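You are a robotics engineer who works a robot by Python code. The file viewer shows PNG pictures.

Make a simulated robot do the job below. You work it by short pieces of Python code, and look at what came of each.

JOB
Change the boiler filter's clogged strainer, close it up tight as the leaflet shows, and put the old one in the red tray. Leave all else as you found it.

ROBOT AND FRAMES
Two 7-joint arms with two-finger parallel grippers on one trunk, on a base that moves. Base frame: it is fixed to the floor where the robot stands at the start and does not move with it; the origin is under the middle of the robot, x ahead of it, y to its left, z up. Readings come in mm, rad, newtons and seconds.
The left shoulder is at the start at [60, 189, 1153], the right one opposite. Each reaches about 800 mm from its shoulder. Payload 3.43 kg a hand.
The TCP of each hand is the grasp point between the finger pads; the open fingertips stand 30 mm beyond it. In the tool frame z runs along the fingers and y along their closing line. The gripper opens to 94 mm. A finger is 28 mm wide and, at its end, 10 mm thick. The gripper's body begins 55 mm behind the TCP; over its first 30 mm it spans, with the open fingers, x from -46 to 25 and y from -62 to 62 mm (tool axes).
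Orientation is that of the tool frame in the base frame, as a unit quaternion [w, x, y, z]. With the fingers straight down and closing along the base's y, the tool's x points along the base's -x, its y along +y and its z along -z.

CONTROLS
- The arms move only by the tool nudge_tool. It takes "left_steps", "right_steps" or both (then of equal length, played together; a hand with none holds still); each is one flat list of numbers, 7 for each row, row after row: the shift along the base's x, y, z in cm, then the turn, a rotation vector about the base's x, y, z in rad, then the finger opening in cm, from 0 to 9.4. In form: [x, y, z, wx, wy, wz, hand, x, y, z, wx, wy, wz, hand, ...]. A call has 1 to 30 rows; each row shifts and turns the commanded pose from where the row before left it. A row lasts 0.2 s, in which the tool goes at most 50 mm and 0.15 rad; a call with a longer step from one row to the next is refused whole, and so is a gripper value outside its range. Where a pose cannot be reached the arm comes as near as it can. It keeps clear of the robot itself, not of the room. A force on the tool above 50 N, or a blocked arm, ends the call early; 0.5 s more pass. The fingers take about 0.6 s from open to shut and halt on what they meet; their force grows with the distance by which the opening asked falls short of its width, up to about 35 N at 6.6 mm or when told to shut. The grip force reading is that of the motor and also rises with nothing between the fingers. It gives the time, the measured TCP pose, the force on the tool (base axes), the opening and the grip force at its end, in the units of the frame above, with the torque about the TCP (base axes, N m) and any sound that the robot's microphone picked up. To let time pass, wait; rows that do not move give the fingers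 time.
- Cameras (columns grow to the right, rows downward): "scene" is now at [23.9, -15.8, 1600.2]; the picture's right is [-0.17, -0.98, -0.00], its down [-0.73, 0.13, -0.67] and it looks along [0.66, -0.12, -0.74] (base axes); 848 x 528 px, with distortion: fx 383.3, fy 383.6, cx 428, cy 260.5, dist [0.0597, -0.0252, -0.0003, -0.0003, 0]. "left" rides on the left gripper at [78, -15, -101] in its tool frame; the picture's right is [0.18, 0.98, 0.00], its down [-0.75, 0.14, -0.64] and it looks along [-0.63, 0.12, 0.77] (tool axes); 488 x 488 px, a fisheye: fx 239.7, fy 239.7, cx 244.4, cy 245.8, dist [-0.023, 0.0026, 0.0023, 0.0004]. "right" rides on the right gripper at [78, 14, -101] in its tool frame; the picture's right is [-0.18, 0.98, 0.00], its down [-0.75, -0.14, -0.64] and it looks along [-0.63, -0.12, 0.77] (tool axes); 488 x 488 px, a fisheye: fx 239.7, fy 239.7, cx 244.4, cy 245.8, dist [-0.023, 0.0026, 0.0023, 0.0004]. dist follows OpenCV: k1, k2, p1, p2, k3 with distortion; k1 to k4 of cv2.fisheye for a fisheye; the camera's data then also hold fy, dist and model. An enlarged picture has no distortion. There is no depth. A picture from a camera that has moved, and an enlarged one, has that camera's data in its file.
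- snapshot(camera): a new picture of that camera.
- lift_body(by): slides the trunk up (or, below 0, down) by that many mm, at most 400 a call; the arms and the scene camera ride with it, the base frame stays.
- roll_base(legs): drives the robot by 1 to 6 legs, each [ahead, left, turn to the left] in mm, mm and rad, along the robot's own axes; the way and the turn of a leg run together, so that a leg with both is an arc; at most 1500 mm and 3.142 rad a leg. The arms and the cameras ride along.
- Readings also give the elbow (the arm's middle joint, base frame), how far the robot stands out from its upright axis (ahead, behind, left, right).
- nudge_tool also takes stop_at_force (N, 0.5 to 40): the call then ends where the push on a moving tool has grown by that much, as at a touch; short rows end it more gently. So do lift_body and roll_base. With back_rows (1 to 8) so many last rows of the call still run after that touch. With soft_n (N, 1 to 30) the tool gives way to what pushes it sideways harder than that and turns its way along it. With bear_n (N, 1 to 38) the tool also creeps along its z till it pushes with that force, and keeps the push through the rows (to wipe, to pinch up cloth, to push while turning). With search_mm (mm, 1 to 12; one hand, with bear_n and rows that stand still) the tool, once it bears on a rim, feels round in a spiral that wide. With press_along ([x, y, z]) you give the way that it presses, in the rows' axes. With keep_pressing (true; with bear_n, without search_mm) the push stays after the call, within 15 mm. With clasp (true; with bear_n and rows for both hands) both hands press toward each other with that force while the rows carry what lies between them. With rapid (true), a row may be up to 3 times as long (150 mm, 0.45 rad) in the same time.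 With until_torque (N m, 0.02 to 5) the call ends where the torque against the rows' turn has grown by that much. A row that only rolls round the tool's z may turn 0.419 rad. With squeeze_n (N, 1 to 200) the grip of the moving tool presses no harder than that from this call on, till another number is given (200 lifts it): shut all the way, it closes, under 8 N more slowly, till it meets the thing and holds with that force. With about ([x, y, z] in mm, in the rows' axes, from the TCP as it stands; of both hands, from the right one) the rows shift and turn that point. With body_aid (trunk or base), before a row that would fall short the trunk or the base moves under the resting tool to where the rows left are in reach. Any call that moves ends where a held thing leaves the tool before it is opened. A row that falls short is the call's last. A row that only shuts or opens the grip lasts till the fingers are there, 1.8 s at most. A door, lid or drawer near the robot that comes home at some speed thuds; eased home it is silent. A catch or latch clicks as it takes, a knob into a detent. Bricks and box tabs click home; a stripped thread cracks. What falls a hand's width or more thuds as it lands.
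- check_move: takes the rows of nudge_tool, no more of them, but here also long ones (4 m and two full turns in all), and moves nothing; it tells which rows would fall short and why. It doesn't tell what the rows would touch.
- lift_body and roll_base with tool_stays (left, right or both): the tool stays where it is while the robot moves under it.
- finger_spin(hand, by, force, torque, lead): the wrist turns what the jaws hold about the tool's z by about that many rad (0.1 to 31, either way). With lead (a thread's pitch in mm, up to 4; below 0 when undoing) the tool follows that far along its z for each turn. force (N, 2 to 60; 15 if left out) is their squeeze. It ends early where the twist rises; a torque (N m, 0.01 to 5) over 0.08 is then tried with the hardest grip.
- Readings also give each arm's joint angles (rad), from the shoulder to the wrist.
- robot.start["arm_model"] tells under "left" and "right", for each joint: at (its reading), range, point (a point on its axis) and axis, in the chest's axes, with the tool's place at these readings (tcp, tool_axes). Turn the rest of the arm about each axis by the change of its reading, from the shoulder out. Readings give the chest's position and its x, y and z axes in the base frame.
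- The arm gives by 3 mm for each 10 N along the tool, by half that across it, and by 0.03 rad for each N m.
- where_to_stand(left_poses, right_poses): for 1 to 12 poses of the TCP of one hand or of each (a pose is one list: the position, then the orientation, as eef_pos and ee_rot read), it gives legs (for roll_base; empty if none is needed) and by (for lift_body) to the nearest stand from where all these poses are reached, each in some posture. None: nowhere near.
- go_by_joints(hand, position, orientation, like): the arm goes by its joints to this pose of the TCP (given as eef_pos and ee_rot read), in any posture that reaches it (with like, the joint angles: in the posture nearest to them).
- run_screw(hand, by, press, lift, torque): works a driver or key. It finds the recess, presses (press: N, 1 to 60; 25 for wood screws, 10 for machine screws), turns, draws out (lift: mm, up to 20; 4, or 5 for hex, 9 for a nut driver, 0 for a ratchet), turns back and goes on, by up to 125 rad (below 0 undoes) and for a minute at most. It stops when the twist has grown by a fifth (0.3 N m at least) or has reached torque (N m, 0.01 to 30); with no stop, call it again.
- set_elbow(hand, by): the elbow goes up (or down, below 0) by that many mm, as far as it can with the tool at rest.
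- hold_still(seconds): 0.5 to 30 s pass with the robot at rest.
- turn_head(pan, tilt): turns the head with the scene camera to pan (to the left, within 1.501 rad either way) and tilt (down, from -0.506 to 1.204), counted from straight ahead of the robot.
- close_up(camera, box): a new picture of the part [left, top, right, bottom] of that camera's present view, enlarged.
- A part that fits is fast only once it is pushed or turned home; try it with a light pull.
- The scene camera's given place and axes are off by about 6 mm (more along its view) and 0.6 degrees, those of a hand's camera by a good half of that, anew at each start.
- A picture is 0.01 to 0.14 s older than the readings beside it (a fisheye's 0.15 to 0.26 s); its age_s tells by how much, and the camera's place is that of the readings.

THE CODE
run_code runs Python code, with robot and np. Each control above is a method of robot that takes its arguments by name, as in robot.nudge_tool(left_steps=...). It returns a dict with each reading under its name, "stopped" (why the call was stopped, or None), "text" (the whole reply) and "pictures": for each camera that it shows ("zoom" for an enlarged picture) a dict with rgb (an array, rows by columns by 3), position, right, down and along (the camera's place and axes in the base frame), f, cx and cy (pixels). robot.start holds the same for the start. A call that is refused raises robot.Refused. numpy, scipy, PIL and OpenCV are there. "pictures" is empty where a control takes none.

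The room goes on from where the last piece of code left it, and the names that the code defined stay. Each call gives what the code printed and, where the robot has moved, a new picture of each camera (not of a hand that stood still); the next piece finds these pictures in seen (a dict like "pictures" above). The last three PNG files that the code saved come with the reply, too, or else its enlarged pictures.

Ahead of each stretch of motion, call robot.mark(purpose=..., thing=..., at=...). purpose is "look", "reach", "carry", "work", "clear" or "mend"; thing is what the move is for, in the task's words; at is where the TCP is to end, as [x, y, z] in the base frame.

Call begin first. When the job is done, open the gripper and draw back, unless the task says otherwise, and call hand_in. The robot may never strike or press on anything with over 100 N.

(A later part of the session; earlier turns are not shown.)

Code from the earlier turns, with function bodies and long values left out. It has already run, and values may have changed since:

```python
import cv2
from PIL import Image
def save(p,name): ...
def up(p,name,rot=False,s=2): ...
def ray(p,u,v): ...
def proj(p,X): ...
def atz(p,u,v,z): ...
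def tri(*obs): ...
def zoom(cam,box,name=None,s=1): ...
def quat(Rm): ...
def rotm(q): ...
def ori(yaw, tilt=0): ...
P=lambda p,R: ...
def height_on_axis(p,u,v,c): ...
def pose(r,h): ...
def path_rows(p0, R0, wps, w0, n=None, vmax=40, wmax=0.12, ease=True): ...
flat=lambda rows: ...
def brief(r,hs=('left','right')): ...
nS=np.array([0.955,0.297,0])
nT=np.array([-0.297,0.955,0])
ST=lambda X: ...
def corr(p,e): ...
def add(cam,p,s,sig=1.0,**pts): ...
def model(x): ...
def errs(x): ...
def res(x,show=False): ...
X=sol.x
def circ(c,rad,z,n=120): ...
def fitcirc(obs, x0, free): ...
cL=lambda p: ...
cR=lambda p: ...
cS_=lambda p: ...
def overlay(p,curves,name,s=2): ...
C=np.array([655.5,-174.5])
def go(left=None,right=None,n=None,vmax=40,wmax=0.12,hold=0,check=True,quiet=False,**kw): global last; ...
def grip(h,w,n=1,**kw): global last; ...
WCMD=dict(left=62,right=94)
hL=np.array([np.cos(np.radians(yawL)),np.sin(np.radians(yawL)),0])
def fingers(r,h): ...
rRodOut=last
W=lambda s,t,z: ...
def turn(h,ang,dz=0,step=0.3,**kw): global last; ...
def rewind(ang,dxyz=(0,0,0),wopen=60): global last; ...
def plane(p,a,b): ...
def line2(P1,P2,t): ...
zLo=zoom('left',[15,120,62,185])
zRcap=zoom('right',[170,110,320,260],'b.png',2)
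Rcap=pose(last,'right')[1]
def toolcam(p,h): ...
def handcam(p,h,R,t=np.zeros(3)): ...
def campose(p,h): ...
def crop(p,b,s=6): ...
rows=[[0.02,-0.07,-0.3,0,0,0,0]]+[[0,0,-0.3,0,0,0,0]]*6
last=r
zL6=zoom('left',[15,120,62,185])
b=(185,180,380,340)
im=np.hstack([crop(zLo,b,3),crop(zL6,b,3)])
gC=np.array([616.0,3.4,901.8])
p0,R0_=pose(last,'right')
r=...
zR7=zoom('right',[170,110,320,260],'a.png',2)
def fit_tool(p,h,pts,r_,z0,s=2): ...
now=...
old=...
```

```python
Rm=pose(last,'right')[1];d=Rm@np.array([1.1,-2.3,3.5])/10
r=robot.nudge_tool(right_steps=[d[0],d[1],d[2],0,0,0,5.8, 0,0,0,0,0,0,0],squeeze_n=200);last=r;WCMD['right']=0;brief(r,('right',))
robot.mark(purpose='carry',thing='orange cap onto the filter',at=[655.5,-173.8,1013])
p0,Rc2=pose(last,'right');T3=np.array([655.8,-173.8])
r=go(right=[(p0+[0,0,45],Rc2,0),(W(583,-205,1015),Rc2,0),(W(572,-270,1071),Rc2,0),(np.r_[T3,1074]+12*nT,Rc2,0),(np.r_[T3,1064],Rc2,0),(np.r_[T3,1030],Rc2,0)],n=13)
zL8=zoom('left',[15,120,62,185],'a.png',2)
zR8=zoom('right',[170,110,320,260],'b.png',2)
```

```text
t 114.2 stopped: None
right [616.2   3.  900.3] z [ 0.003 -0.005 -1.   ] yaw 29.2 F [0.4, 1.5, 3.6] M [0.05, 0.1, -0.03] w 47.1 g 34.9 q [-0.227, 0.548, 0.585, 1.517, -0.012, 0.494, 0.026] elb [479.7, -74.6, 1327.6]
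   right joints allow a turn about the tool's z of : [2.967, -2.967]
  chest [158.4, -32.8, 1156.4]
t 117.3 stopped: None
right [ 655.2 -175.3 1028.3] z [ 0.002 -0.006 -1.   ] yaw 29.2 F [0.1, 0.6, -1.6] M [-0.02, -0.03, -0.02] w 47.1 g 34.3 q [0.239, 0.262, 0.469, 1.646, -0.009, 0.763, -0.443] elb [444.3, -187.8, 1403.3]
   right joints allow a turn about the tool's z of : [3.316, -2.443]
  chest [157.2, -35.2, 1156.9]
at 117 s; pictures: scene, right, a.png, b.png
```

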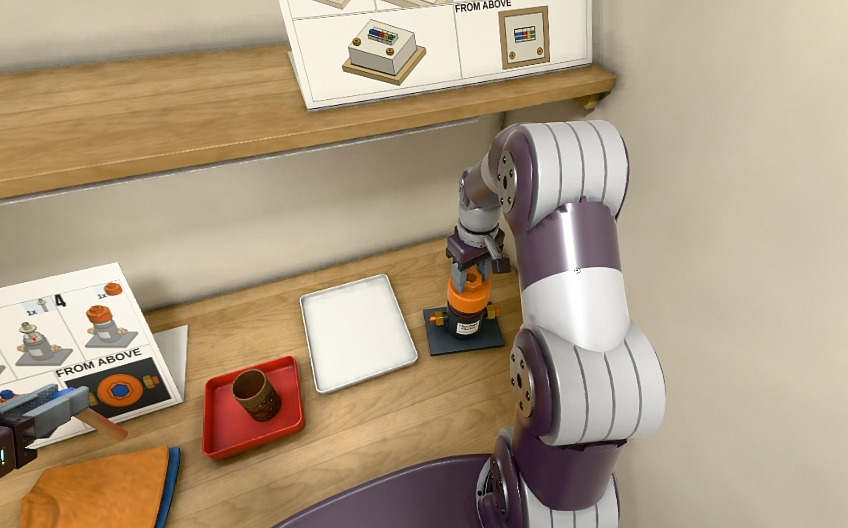

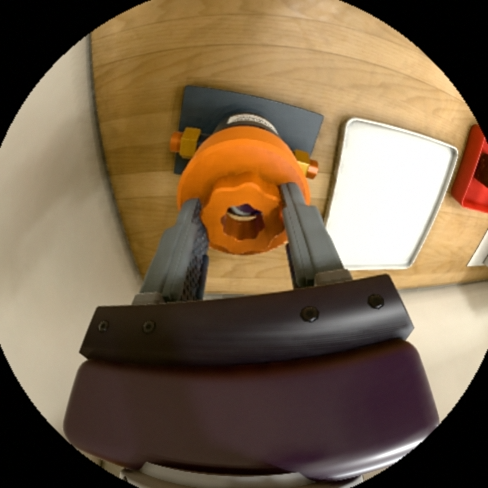

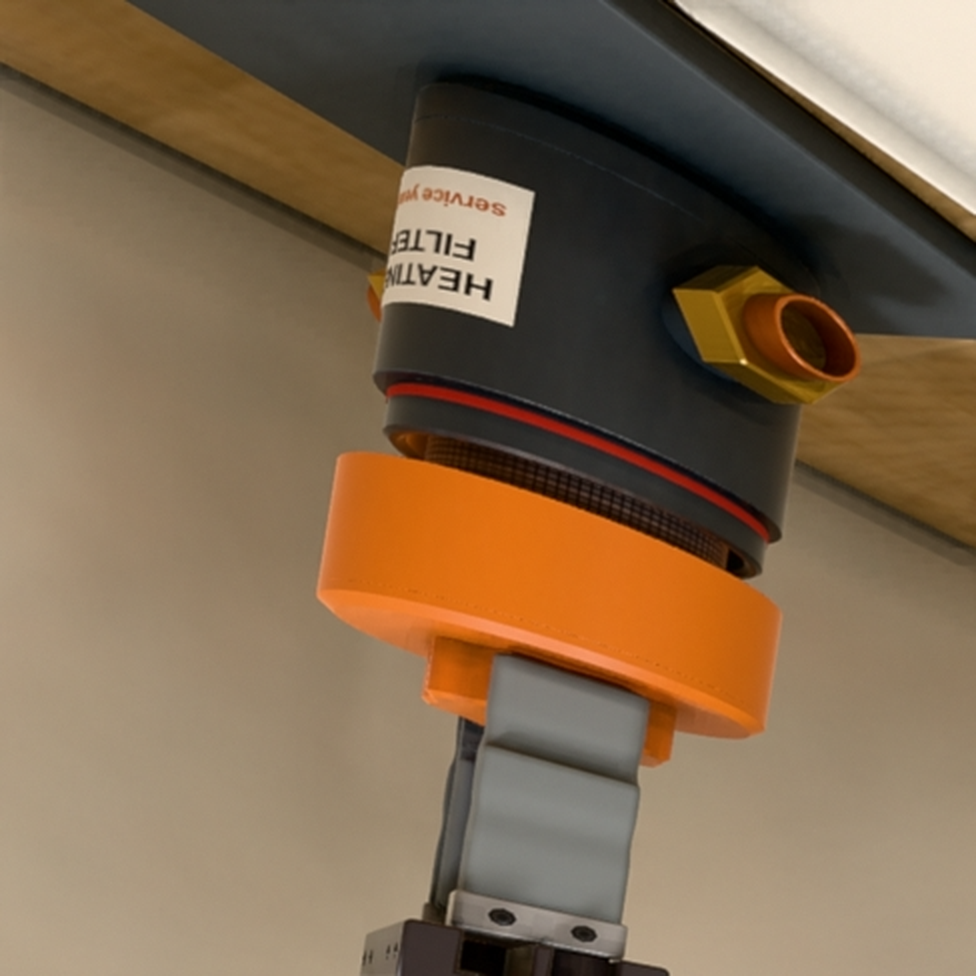

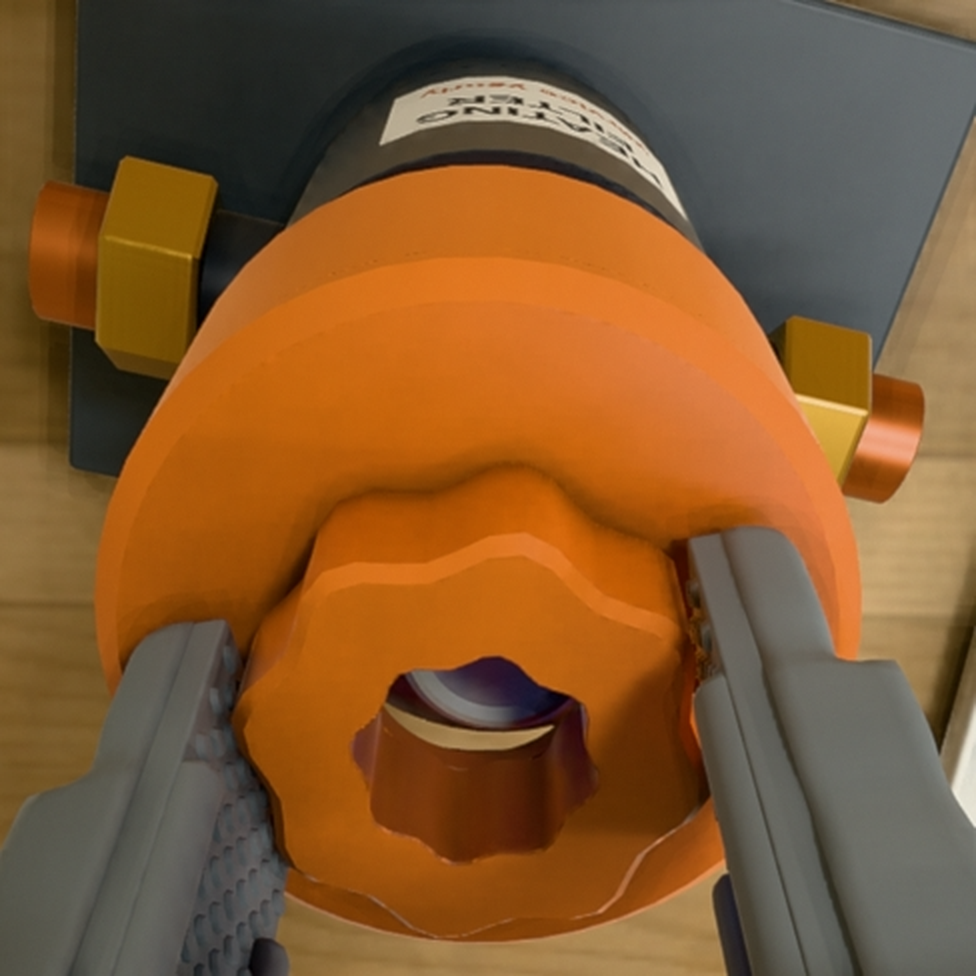

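```python
a=fitcirc([(cL(zL8),2,[(337,459),(370,452),(450,467),(560,503),(660,544),(740,581),(780,612)]),(cR(zR8),2,[(215,303),(300,213),(400,172),(478,164),(560,176),(660,226),(745,310)])],[655,-173,42.9,952],[0,1,3]);print('cap bottom',a)
a2=fitcirc([(cL(zL8),2,[(318,592),(380,591),(480,620),(640,680),(720,710),(764,730)]),(cR(zR8),2,[(95,600),(124,465),(220,343),(340,278),(470,256),(600,278),(730,352),(827,465),(861,590),(650,903),(480,940),(330,914)])],[655,-173,42.9,992],[0,1,3]);print('cap chamfer',a2)
c=fitcirc([(cL(zL8),2,[(385,428),(430,422),(540,451),(650,499),(740,547),(762,570)])],[655,-173,37,939],[0,3]);print('neck (y fixed)',c)
for z in (987,988.2,989): print('sleeve top',fitcirc([(cR(zR8),2,[(405,675),(430,708),(470,725),(510,729),(550,718),(578,702)])],[655,-173,11.9,z],[0,1]))
M=model(X)
for k,uv in dict(TL=(686,220),TR=(381,145),LBR=(394,98)).items(): print(k,(atz(cR(zR8),uv[0]/2-.25,uv[1]/2-.25,M[k][2])-M[k]).round(1))
print(campose(zR8,'right')[0])
```

```text
cap bottom (array([ 654. , -176.7,   42.9,  950.5]), 2.45)
cap chamfer (array([ 653.6, -176.5,   42.9,  992.3]), 2.27)
neck (y fixed) (array([ 656. , -173. ,   37. ,  937.8]), 1.29)
sleeve top (array([ 653.4, -173.7,   11.9,  987. ]), 0.83)
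sleeve top (array([ 652.6, -173.9,   11.9,  988.2]), 0.75)
sleeve top (array([ 652.1, -174.1,   11.9,  989. ]), 0.71)
TL [-2.  -0.9  0. ]
TR [-2.4 -0.6  0. ]
LBR [-2.2 -1.1  0. ]
[ 653.754 -176.025 1028.503]
at 117 s; pictures: none, as the robot has not moved
```

```python
def az(p,u,v,s=2):
    o,d=ray(p,(u+.5)/s-.5,(v+.5)/s-.5);return np.arctan2(d[1],d[0])
def lat(p,L,R_,s=2,c=C):
    o=p['position'];dist=np.linalg.norm(c-o[:2]);a0=np.arctan2(*(c-o[:2])[::-1]);a1,a2=az(p,*L,s),az(p,*R_,s)
    return round(((a1+a2)/2-a0)*dist,2),round(abs(np.sin((a1-a2)/2))*dist,1),round(np.degrees(a0),1)
def edge(p,v,u0,u1,s=2):
    g=cv2.resize(p['rgb'],None,fx=s,fy=s,interpolation=cv2.INTER_CUBIC).astype(float)[v,u0:u1];d=np.linalg.norm(np.diff(g,axis=0),axis=1);i=d.argmax();w=d[max(i-2,0):i+3];return (u0+max(i-2,0)+.5+(w*np.arange(len(w))).sum()/w.sum(),v)
q=cL(zL8)
print('cap',lat(q,edge(zL8,520,315,345),edge(zL8,670,760,790)))
print('cap',lat(q,edge(zL8,570,305,340),edge(zL8,700,755,790)))
print('body',lat(q,edge(zL8,355,365,390),edge(zL8,490,775,800)))
print('neck',lat(q,edge(zL8,415,375,395),edge(zL8,558,755,775)))
q=cL(zL6)
print('before: body',lat(q,edge(zL6,355,365,390),edge(zL6,490,775,800)),'flange',lat(q,edge(zL6,515,410,430),edge(zL6,610,705,730)))
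zS8=zoom('scene',[435,270,500,345],'a.png',1.3)
```

```text
cap (np.float64(0.22), np.float64(42.6), np.float64(-55.2))
cap (np.float64(0.15), np.float64(42.7), np.float64(-55.2))
body (np.float64(1.28), np.float64(39.5), np.float64(-55.2))
neck (np.float64(1.13), np.float64(36.5), np.float64(-55.2))
before: body (np.float64(2.23), np.float64(39.5), np.float64(-55.2)) flange (np.float64(1.52), np.float64(29.0), np.float64(-55.2))
at 117 s; pictures: a.png
```

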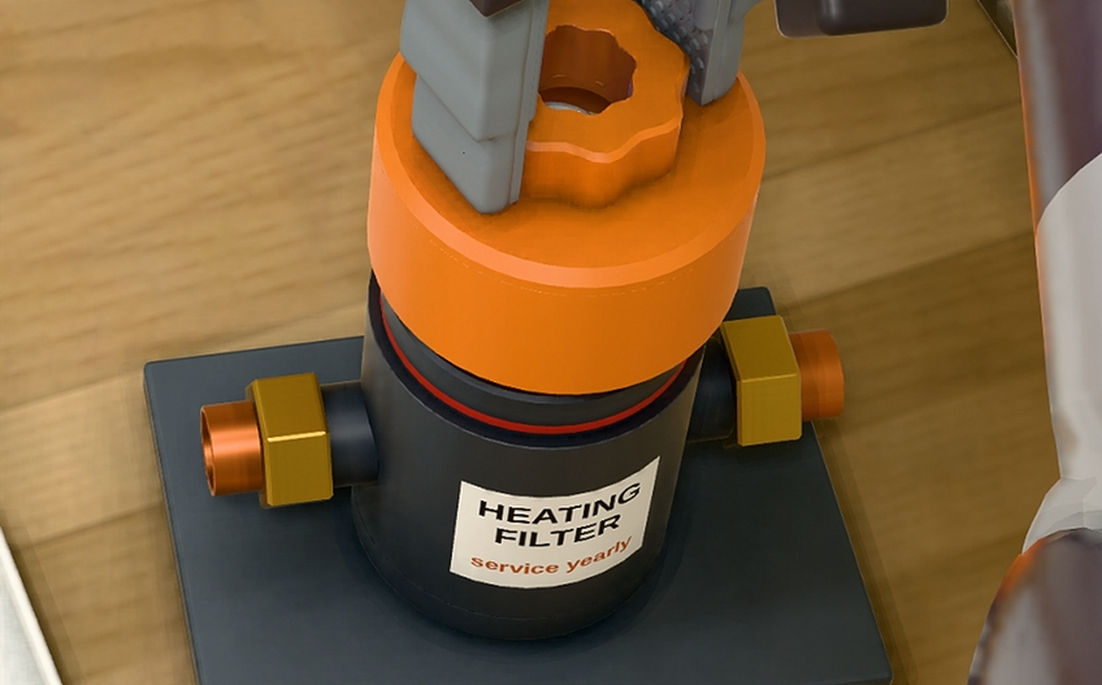

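```python
rows=[[-0.04,0.2,0,0,0,0,0]]+[[0,0,-0.3,0,0,0,0]]*8
r=robot.nudge_tool(right_steps=flat(rows),stop_at_force=5);last=r;brief(r,('right',))
zL9=zoom('left',[15,120,62,185]);overlay(cL(zL9),[circ(C,42.9,925.6),circ(C,42.9,935.6)],'a.png')
zR9=zoom('right',[170,110,320,260],'b.png',2)
```

```text
t 119.5 stopped: stopped in row 9 (right hand): the force on the tool changed by as much as was asked; the commanded pose now lies on the row's line, as far along as the tool got
right [ 655.8 -174.6 1008.5] z [ 0.002 -0.006 -1.   ] yaw 29.3 F [0.8, -2.0, -2.6] M [0.04, 0.03, 0.04] w 47.1 g 34.7 q [0.234, 0.288, 0.492, 1.646, -0.007, 0.714, -0.44] elb [449.7, -185.8, 1397.5]
   right joints allow a turn about the tool's z of : [3.316, -2.443]
   stopped in row 9 (right hand) : the force on the tool changed by as much as was asked; the commanded pose now lies on the row's line, as far along as the tool got
  chest [157.4, -35.7, 1156.9]
at 120 s; pictures: scene, right, a.png, b.png
```

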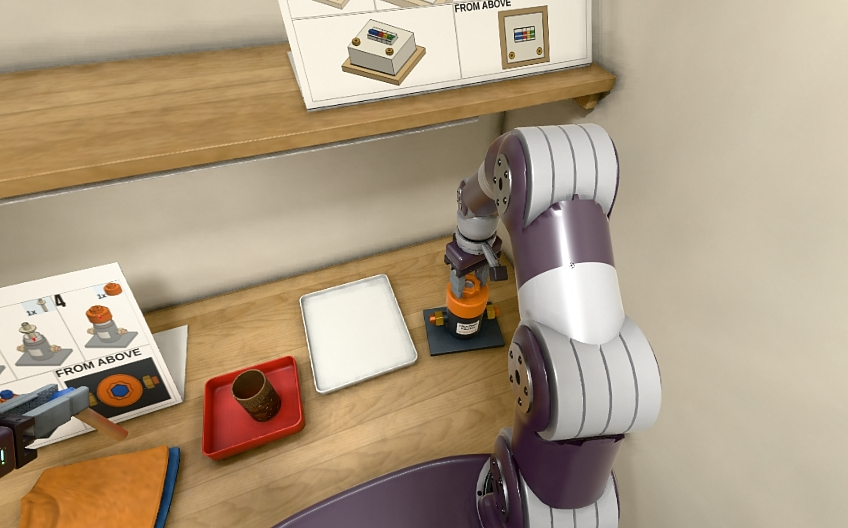

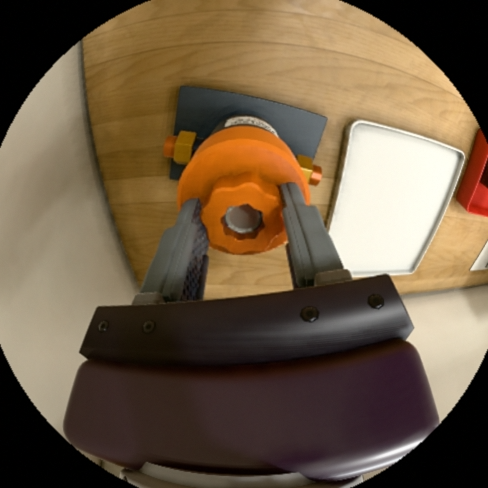

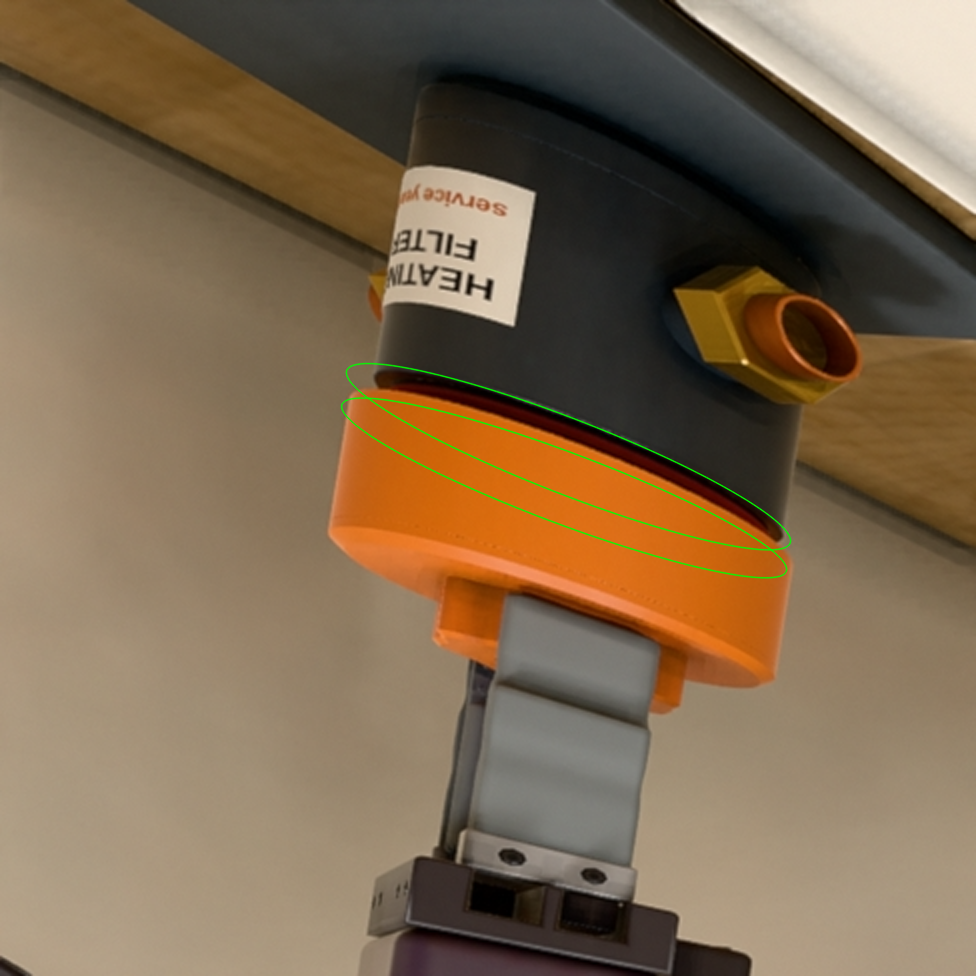

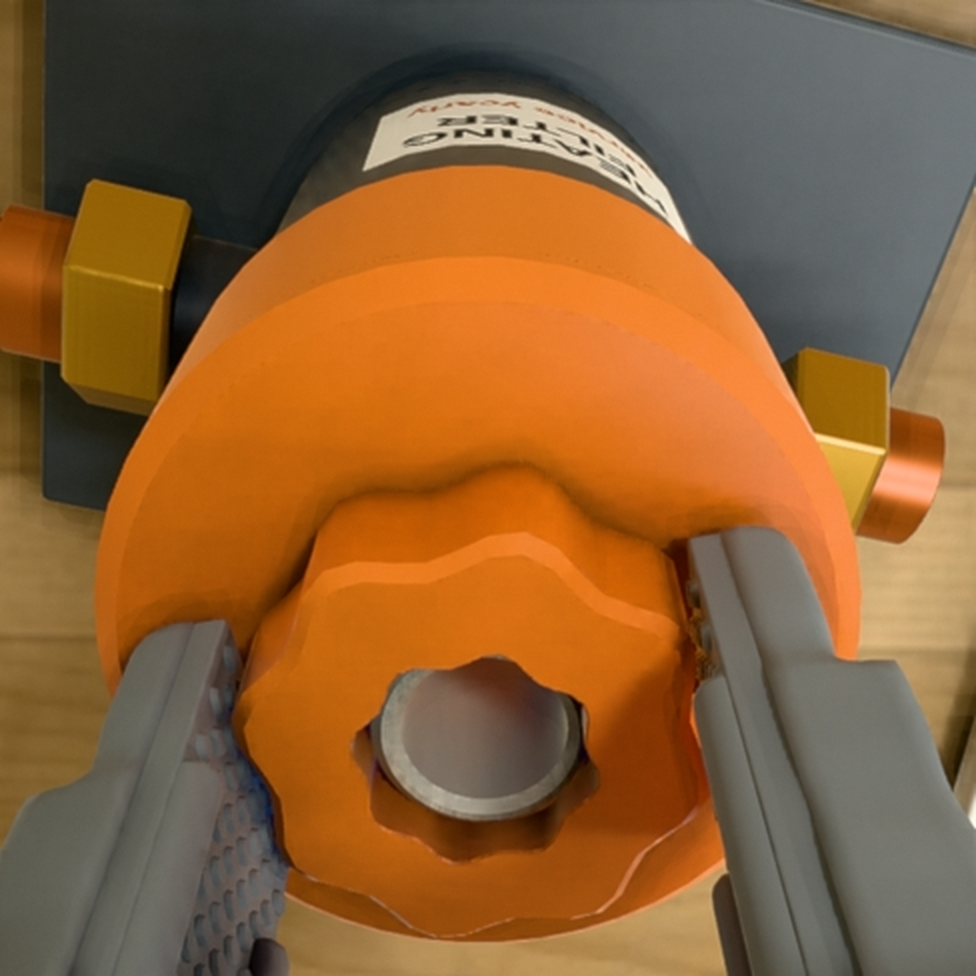

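```python
robot.mark(purpose='work',thing='orange cap: screw tight',at=[655.6,-174.3,1000])
r=turn('right',-np.radians(185),-(185/360*3.5+1.4),step=0.3,until_torque=0.5)
zL9=zoom('left',[15,120,62,185]);overlay(cL(zL9),[circ(C,42.9,925.6),circ(C,42.9,935.6)],'a.png')
```

```text
t 122.2 stopped: None
right [ 655.7 -174.2 1007.7] z [-0.007  0.005 -1.   ] yaw -155.9 F [-0.4, -6.1, 2.9] M [0.38, 0.29, 0.07] w 47.1 g 35.5 q [0.237, 0.293, 0.499, 1.635, 0.003, 0.719, 2.779] elb [452.5, -188.2, 1394.3]
   right joints allow a turn about the tool's z of : [0.175, -5.76]
  chest [157.6, -37.1, 1155.2]
at 122 s; pictures: scene, right, a.png
```

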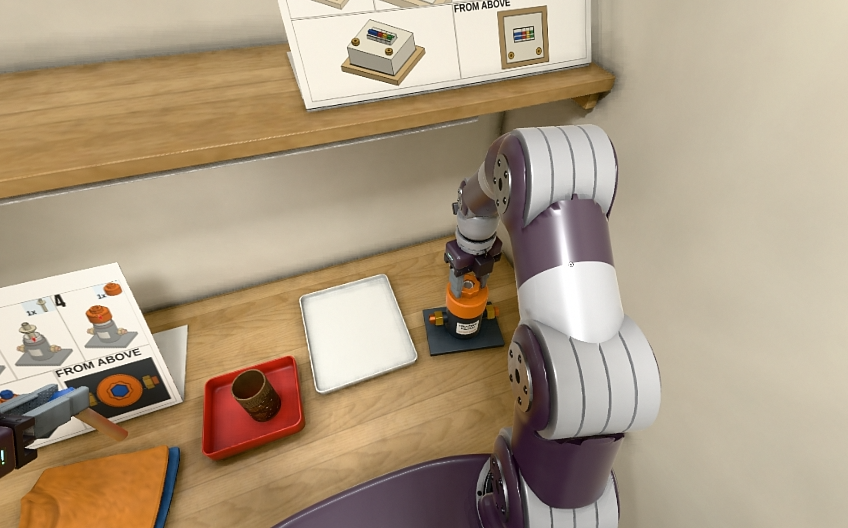

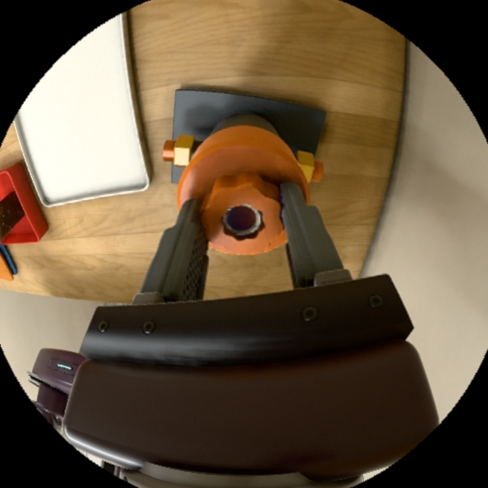

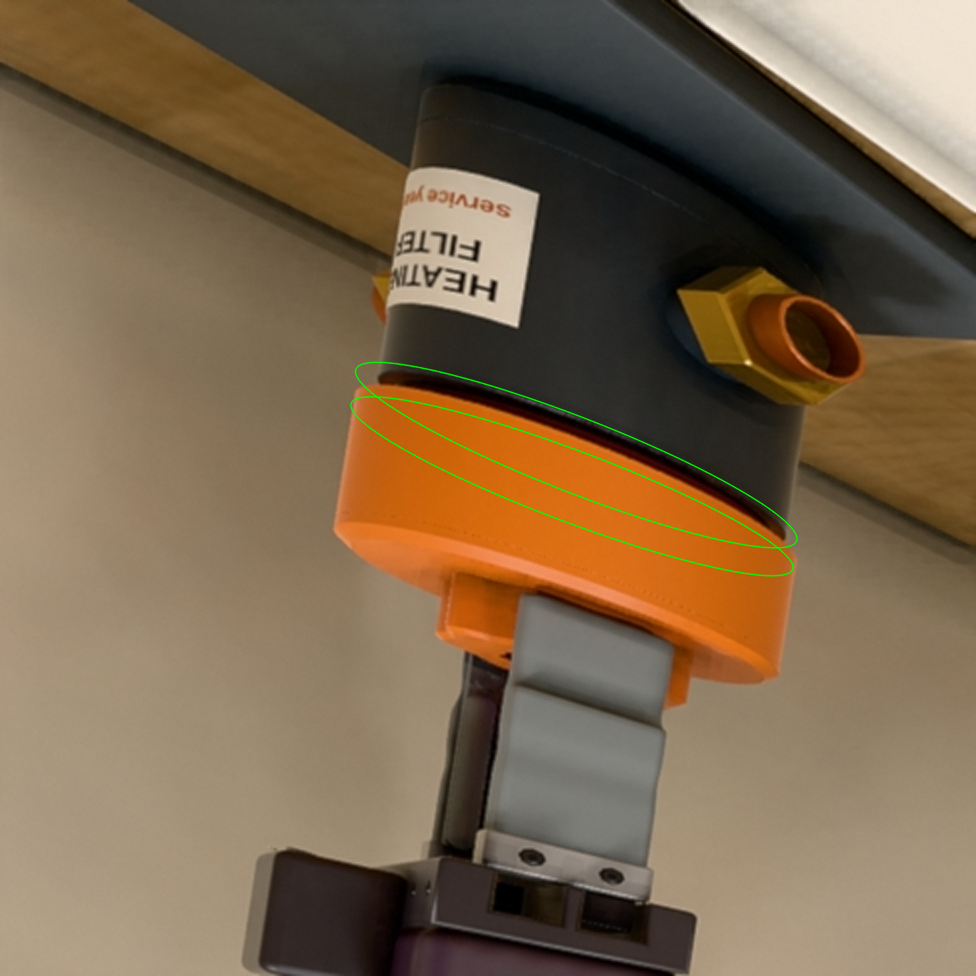

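```python
def rewind2(ang,dxyz=(0,0,0),dw=(0,0,0),wopen=60):
    global last
    n=int(np.ceil(abs(ang)/0.41));d=np.array(dxyz,float)/10
    rows=[[0,0,0,0,0,0,wopen/10]]+[list(d)+list(dw)+[wopen/10]]+[[0,0,0,0,0,ang/n,wopen/10]]*n+[[0,0,0,0,0,0,0]]
    r=robot.nudge_tool(right_steps=flat(rows));last=r;WCMD['right']=0;brief(r,('right',));return r
r=rewind2(np.radians(315),(0,-0.4,1.0),(0.006,0.002,0))
def turnz(ang,dz,step=0.3,**kw):
    global last
    n=int(np.ceil(abs(ang)/step));rows=[[0,0,dz/10/n,0,0,ang/n,0]]*n
    r=robot.nudge_tool(right_steps=flat(rows),**kw);last=r;brief(r,('right',));return r
r=turnz(-np.radians(315),-315/360*3.4,step=0.33,until_torque=0.5)
zL9=zoom('left',[15,120,62,185]);overlay(cL(zL9),[circ(C,42.9,925.6),circ(C,42.9,935.6)],'a.png')
```

```text
t 127.8 stopped: None
right [ 655.1 -173.8 1007.1] z [-0.007 -0.003 -1.   ] yaw 159.3 F [-2.5, -1.7, 0.2] M [-0.03, -0.05, -0.01] w 48.7 g 34.9 q [0.236, 0.293, 0.501, 1.639, -0.003, 0.716, -2.716] elb [452.5, -187.0, 1394.6]
   right joints allow a turn about the tool's z of : [5.585, -0.175]
  chest [158.0, -35.1, 1155.3]
t 131.6 stopped: None
right [ 655.  -174.  1003.6] z [-0.001 -0.004 -1.   ] yaw -155.8 F [-2.7, -4.5, 0.8] M [-0.3, -0.04, -0.03] w 48.7 g 34.8 q [0.236, 0.295, 0.504, 1.641, -0.007, 0.703, 2.787] elb [456.9, -185.4, 1393.6]
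   right joints allow a turn about the tool's z of : [0.175, -5.76]
  chest [157.8, -35.3, 1155.4]
at 132 s; pictures: scene, right, a.png
```

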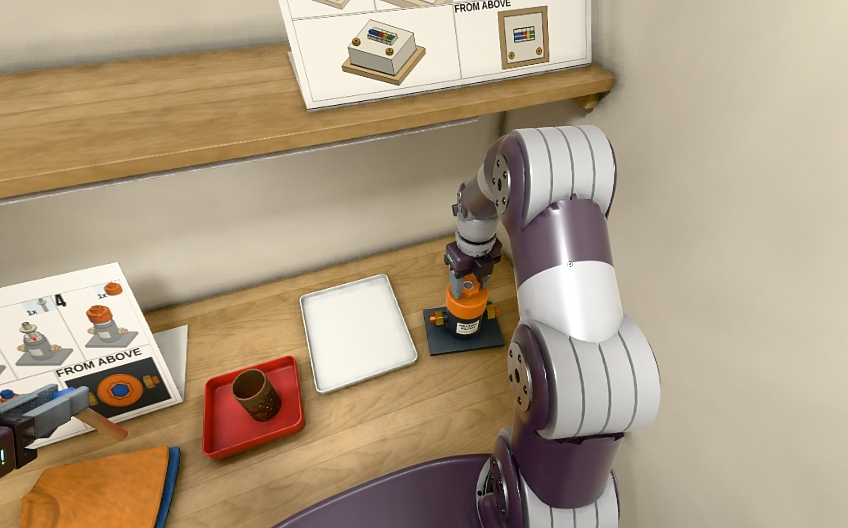

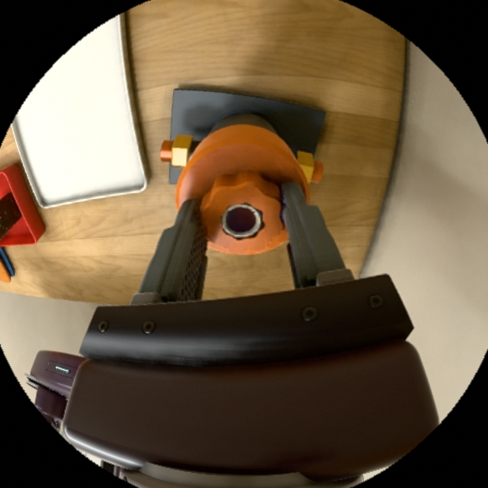

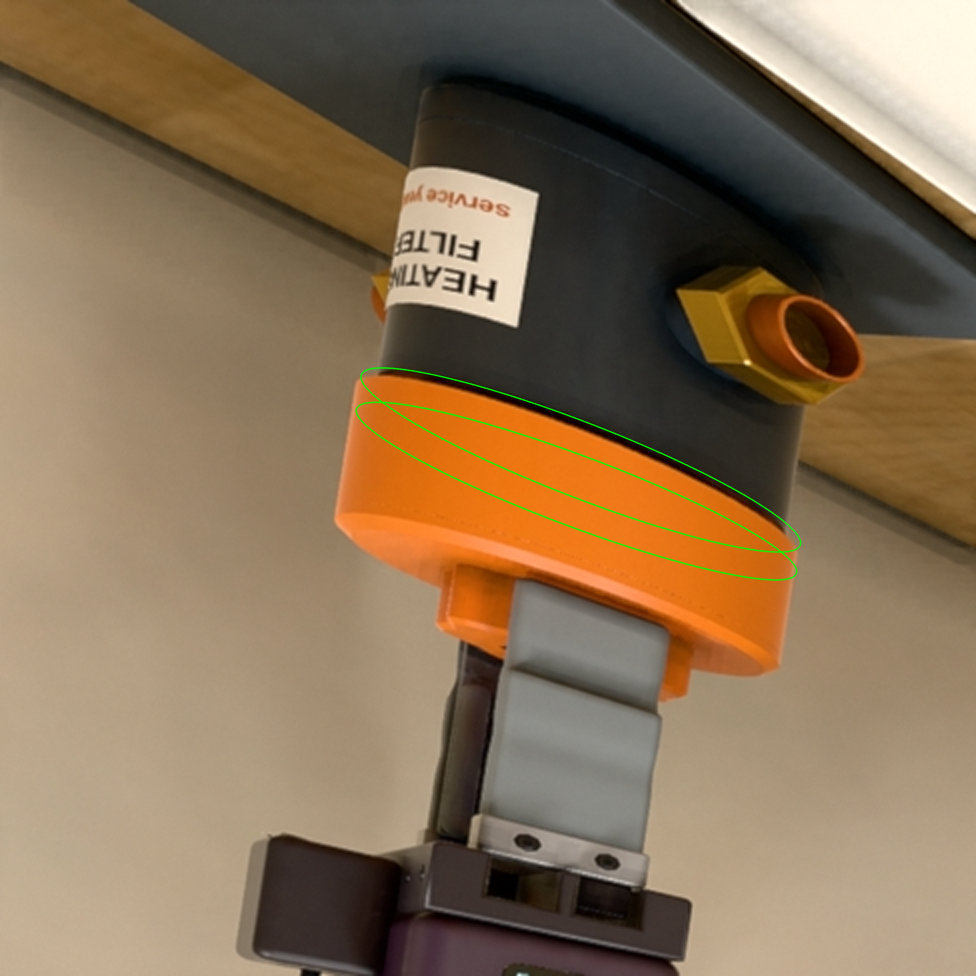

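```python
r=rewind2(np.radians(315),(-0.3,-0.4,0.5))
r=turnz(-np.radians(315),-315/360*3.3,step=0.28,until_torque=0.45)
zL9=zoom('left',[15,120,62,185]);overlay(cL(zL9),[circ(C,42.9,925.6)],'a.png')
```

```text
t 136.9 stopped: None
right [ 654.9 -173.1 1004.8] z [-0.007 -0.003 -1.   ] yaw 159.5 F [-1.2, -2.3, 2.2] M [0.01, -0.02, -0.02] w 49.3 g 35.2 q [0.236, 0.3, 0.499, 1.637, -0.003, 0.71, -2.716] elb [455.5, -185.9, 1395.0]
   right joints allow a turn about the tool's z of : [5.585, -0.175]
  chest [157.9, -35.1, 1155.4]
t 141.3 stopped: None
right [ 654.7 -173.7 1002.6] z [ 0.001 -0.004 -1.   ] yaw -155.8 F [-0.6, -3.3, -0.6] M [0.03, -0.04, 0.03] w 49.3 g 34.9 q [0.234, 0.298, 0.504, 1.646, -0.009, 0.693, 2.789] elb [452.1, -185.1, 1397.1]
   right joints allow a turn about the tool's z of : [0.175, -5.76]
  chest [158.5, -35.4, 1155.3]
at 141 s; pictures: scene, a.png
```

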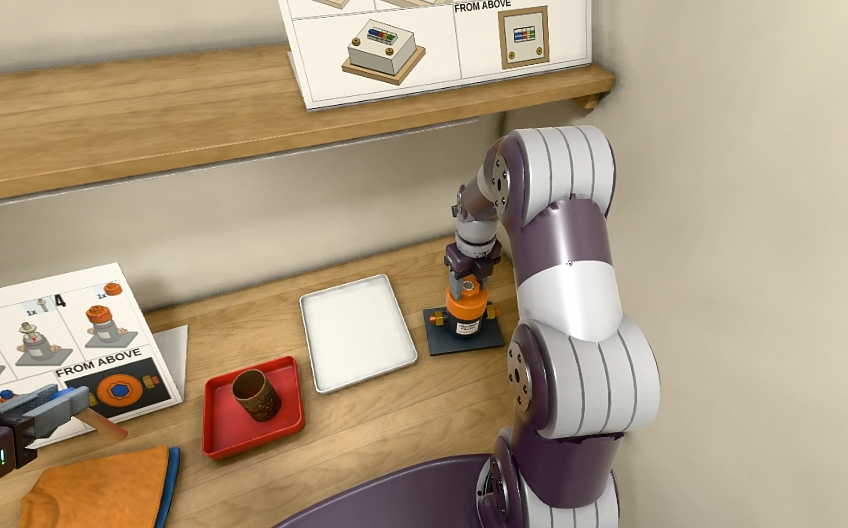

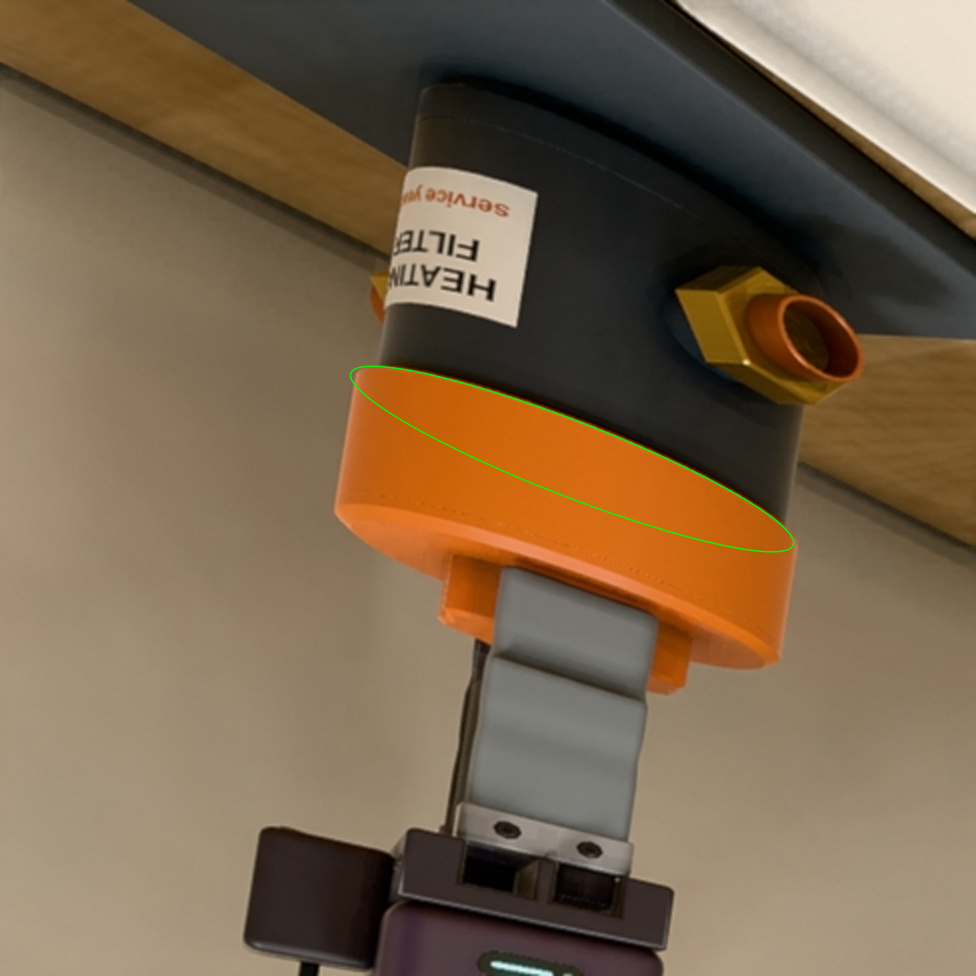

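```python
r=rewind2(np.radians(225),(0,-0.3,-0.5))
g5=last
r=turnz(-np.radians(215),-215/360*3.0,step=0.14,until_torque=0.3)
```

```text
t 145.3 stopped: None
right [ 656.1 -174.5 1001.6] z [-0.002  0.003 -1.   ] yaw 69.5 F [0.7, 0.5, 0.0] M [0.0, -0.03, -0.02] w 48.5 g 35.3 q [0.239, 0.302, 0.503, 1.642, 0.003, 0.696, -1.157] elb [456.1, -185.9, 1395.7]
   right joints allow a turn about the tool's z of : [4.014, -1.745]
  chest [157.4, -33.3, 1155.5]
t 148.0 stopped: stopped in row 11 (right hand): the torque grew by the amount asked; the commanded pose is now the measured one
right [ 656.  -174.2 1000.9] z [ 0.002  0.002 -1.   ] yaw -8.0 F [0.2, -1.0, 0.9] M [0.04, -0.04, -0.41] w 48.5 g 35.0 q [0.239, 0.302, 0.503, 1.642, 0.003, 0.691, 0.195] elb [456.1, -185.9, 1395.7]
   right joints allow a turn about the tool's z of : [2.793, -3.142]
   stopped in row 11 (right hand) : the torque grew by the amount asked; the commanded pose is now the measured one
  chest [157.4, -33.8, 1155.5]
at 148 s; pictures: scene, right
```

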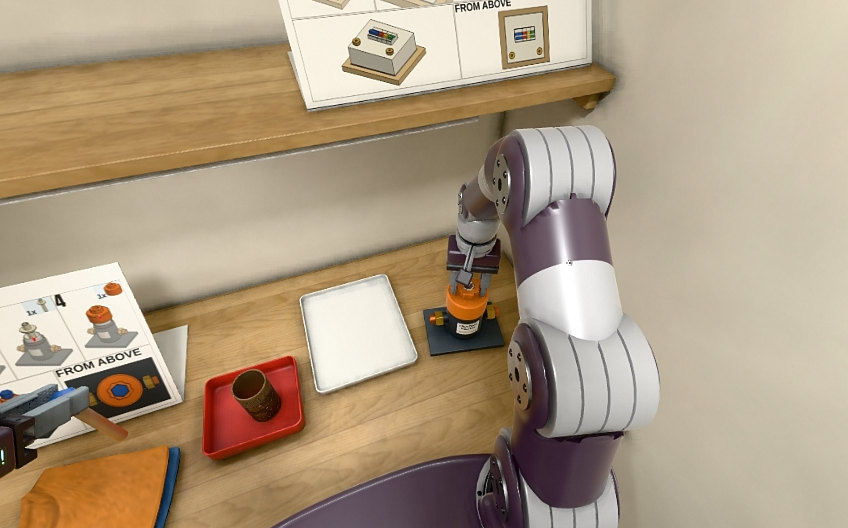

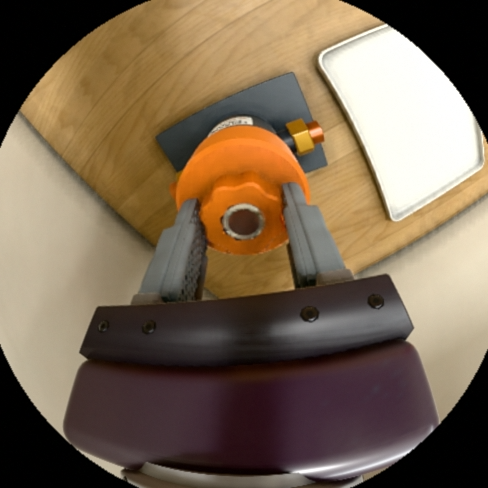

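```python
def snug(deg):
    global last
    r=robot.nudge_tool(right_steps=[0,0,0,0,0,-np.radians(deg),0]);last=r
    p,R=pose(r,'right');y=R[:,1];print('yaw %.1f'%np.degrees(np.arctan2(-y[0],y[1])),p,r['right_ft_force'],r['right_moment'],r['right_width'],r['stopped'],[ (k,r[k]) for k in r if 'sound' in k or 'heard' in k]);return r['right_moment'][2]
m=snug(6)
if m<0.6: m=snug(3)
```

```text
yaw -12.1 [ 656.  -174.2 1000.8] [-0.3, -2.0, 0.2] [0.0, -0.05, 0.39] 48.5 None []
yaw -14.8 [ 656.  -174.2 1000.8] [-0.6, -3.5, -0.5] [0.01, -0.04, 0.59] 48.5 None []
at 149 s; pictures: scene, right
```

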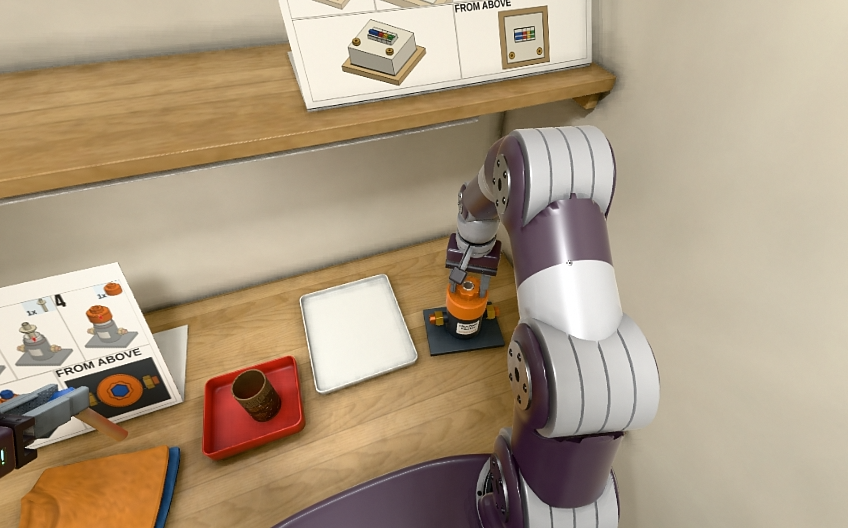

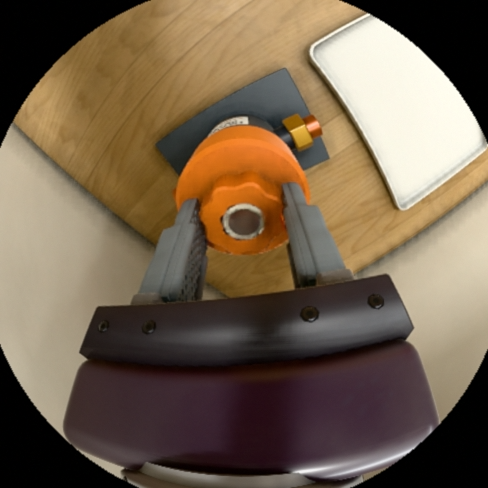

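```python
za=zoom('right',[195,165,295,265])
m=snug(3)
zb=zoom('right',[195,165,295,265])
def relrot(za,zb,zt=14.5):
    # unwrap the knob top in the tool frame and correlate
    out=[]
    for p in(za,zb):
        q=toolcam(p,'right');an=np.radians(np.arange(-60,60,0.1));rr=np.arange(19,27,0.2)
        A,Rr=np.meshgrid(an,rr);Pp=proj(q,np.stack([Rr*np.cos(A),Rr*np.sin(A),np.full(A.shape,zt)],-1).reshape(-1,3)).reshape(A.shape+(2,)).astype(np.float32)
        g=cv2.remap(p['rgb'].astype(np.float32).mean(2),Pp[...,0],Pp[...,1],cv2.INTER_LINEAR);g=np.diff(cv2.GaussianBlur(g,(0,0),1),axis=0);out.append(g)
    sc=[(out[0][:,150:-150]*np.roll(out[1],-k,1)[:,150:-150]).sum() for k in range(-100,101)]
    return (np.argmax(sc)-100)*0.1
print('knob turned in the hand by',relrot(za,zb))
Image.fromarray(np.hstack([za['rgb'],zb['rgb']])).save('a.png')
```

```text
yaw -16.9 [ 656.2 -174.3 1000.8] [0.0, -3.0, 0.0] [-0.02, -0.05, 1.06] 48.9 None []
knob turned in the hand by -0.30000000000000004
at 149 s; pictures: scene, a.png
```

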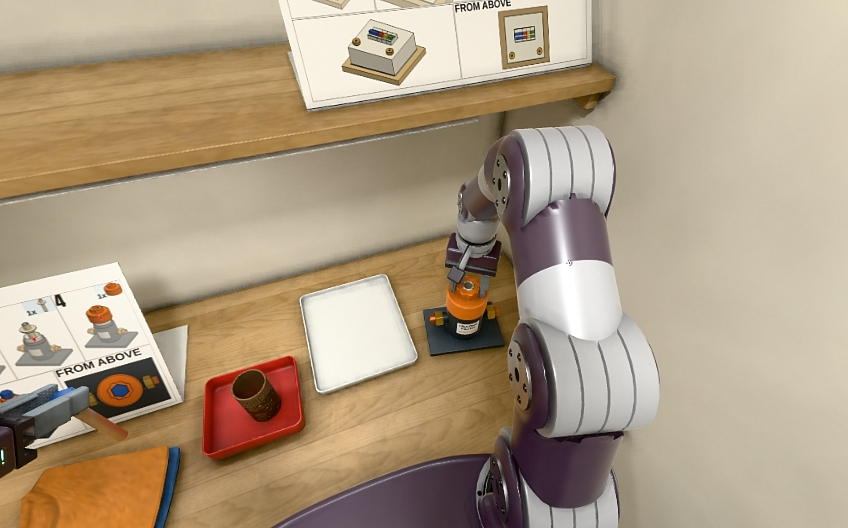

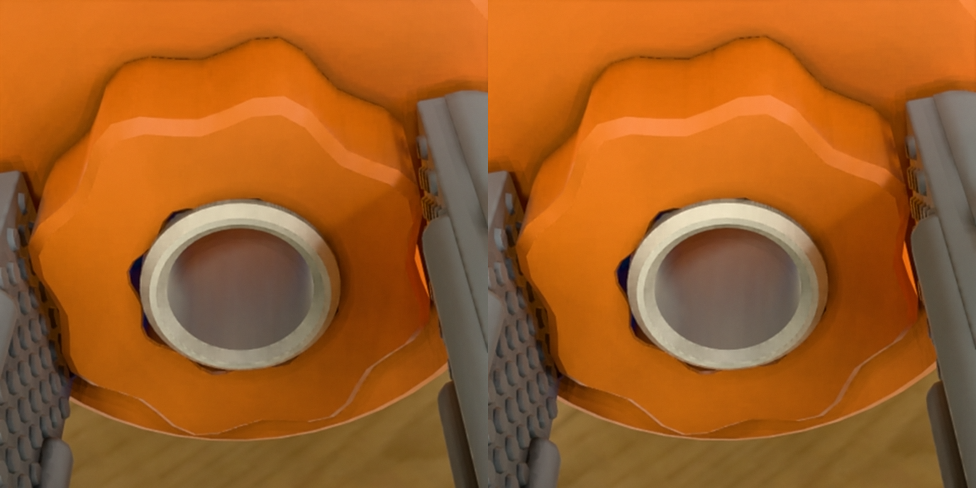

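```python
robot.mark(purpose='clear',thing='orange cap',at=[510,-287,1050])
grip('right',66)
pR,RR_=pose(last,'right');pL,RL_=pose(last,'left')
Rrod=pose(rRodOut,'left')[1];hovL=np.array([648.2,-162.6,1146.0])
rr=path_rows(pR,RR_,[(pR+[0,0,32],RR_,66),([615,-205,1045],ori(-4,3),70),([512,-285,1050],ori(29,15),80)],66,n=10)
rl=path_rows(pL,RL_,[(W(500,60,1140),ori(-28,50),0),(W(525,-200,1156),ori(-48,50),0),(hovL+[0,0,6]-25*hL,Rrod,0),(hovL,Rrod,0)],0,n=22)
rr+=[[0]*6+[8.0]]*(len(rl)-len(rr))
c=robot.check_move(left_steps=flat(rl),right_steps=flat(rr));print(c['text'])
if 'every row is in reach' in c['text']:
    robot.mark(purpose='carry',thing='blue-headed rod into the sleeve',at=[648.2,-162.6,1020])
    r=robot.nudge_tool(left_steps=flat(rl),right_steps=flat(rr));last=r;WCMD['right']=80;brief(r)
    zLr2=zoom('left',[230,10,305,85],'a.png',2)
    zRr2=zoom('right',[245,205,335,295],'b.png',2)
```

```text
t 150.0 stopped: None
right [ 655.2 -173.1 1001.6] z [ 0.002 -0.    -1.   ] yaw -18.6 F [-0.8, 0.1, 0.4] M [0.02, 0.02, -0.02] w 66.2 g 0.0 q [0.237, 0.304, 0.503, 1.642, 0.0, 0.693, 0.387] elb [454.4, -186.1, 1389.2]
   left_mean force : [0.09, 0.09, -1.58]
   right_mean force : [0.01, -1.25, -0.21]
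   right joints allow a turn about the tool's z of : [2.618, -3.316]
  chest [158.7, -35.0, 1156.1]
every row is in reach
t 155.6 stopped: None
left [ 647.2 -164.8 1146.5] z [ 0.453 -0.618 -0.642] yaw -53.6 F [0.9, 0.7, -1.1] M [0.05, 0.01, 0.03] w 30.8 g 35.1 q [-0.766, 0.49, 0.195, 1.508, 1.232, 0.379, -1.52] elb [338.0, 72.7, 1406.3]
right [ 512.1 -286.8 1050.3] z [ 0.224  0.126 -0.966] yaw 28.5 F [0.0, -0.4, -0.4] M [-0.01, -0.03, -0.01] w 79.1 g 0.1 q [0.826, -0.255, 0.614, 2.201, 0.487, 0.496, -1.445] elb [312.1, -219.9, 1453.3]
   left joints allow a turn about the tool's z of : [1.571, -4.363]
   right joints allow a turn about the tool's z of : [4.538, -1.571]
  chest [158.5, -36.8, 1166.6]
at 156 s; pictures: scene, right, left, a.png, b.png
```

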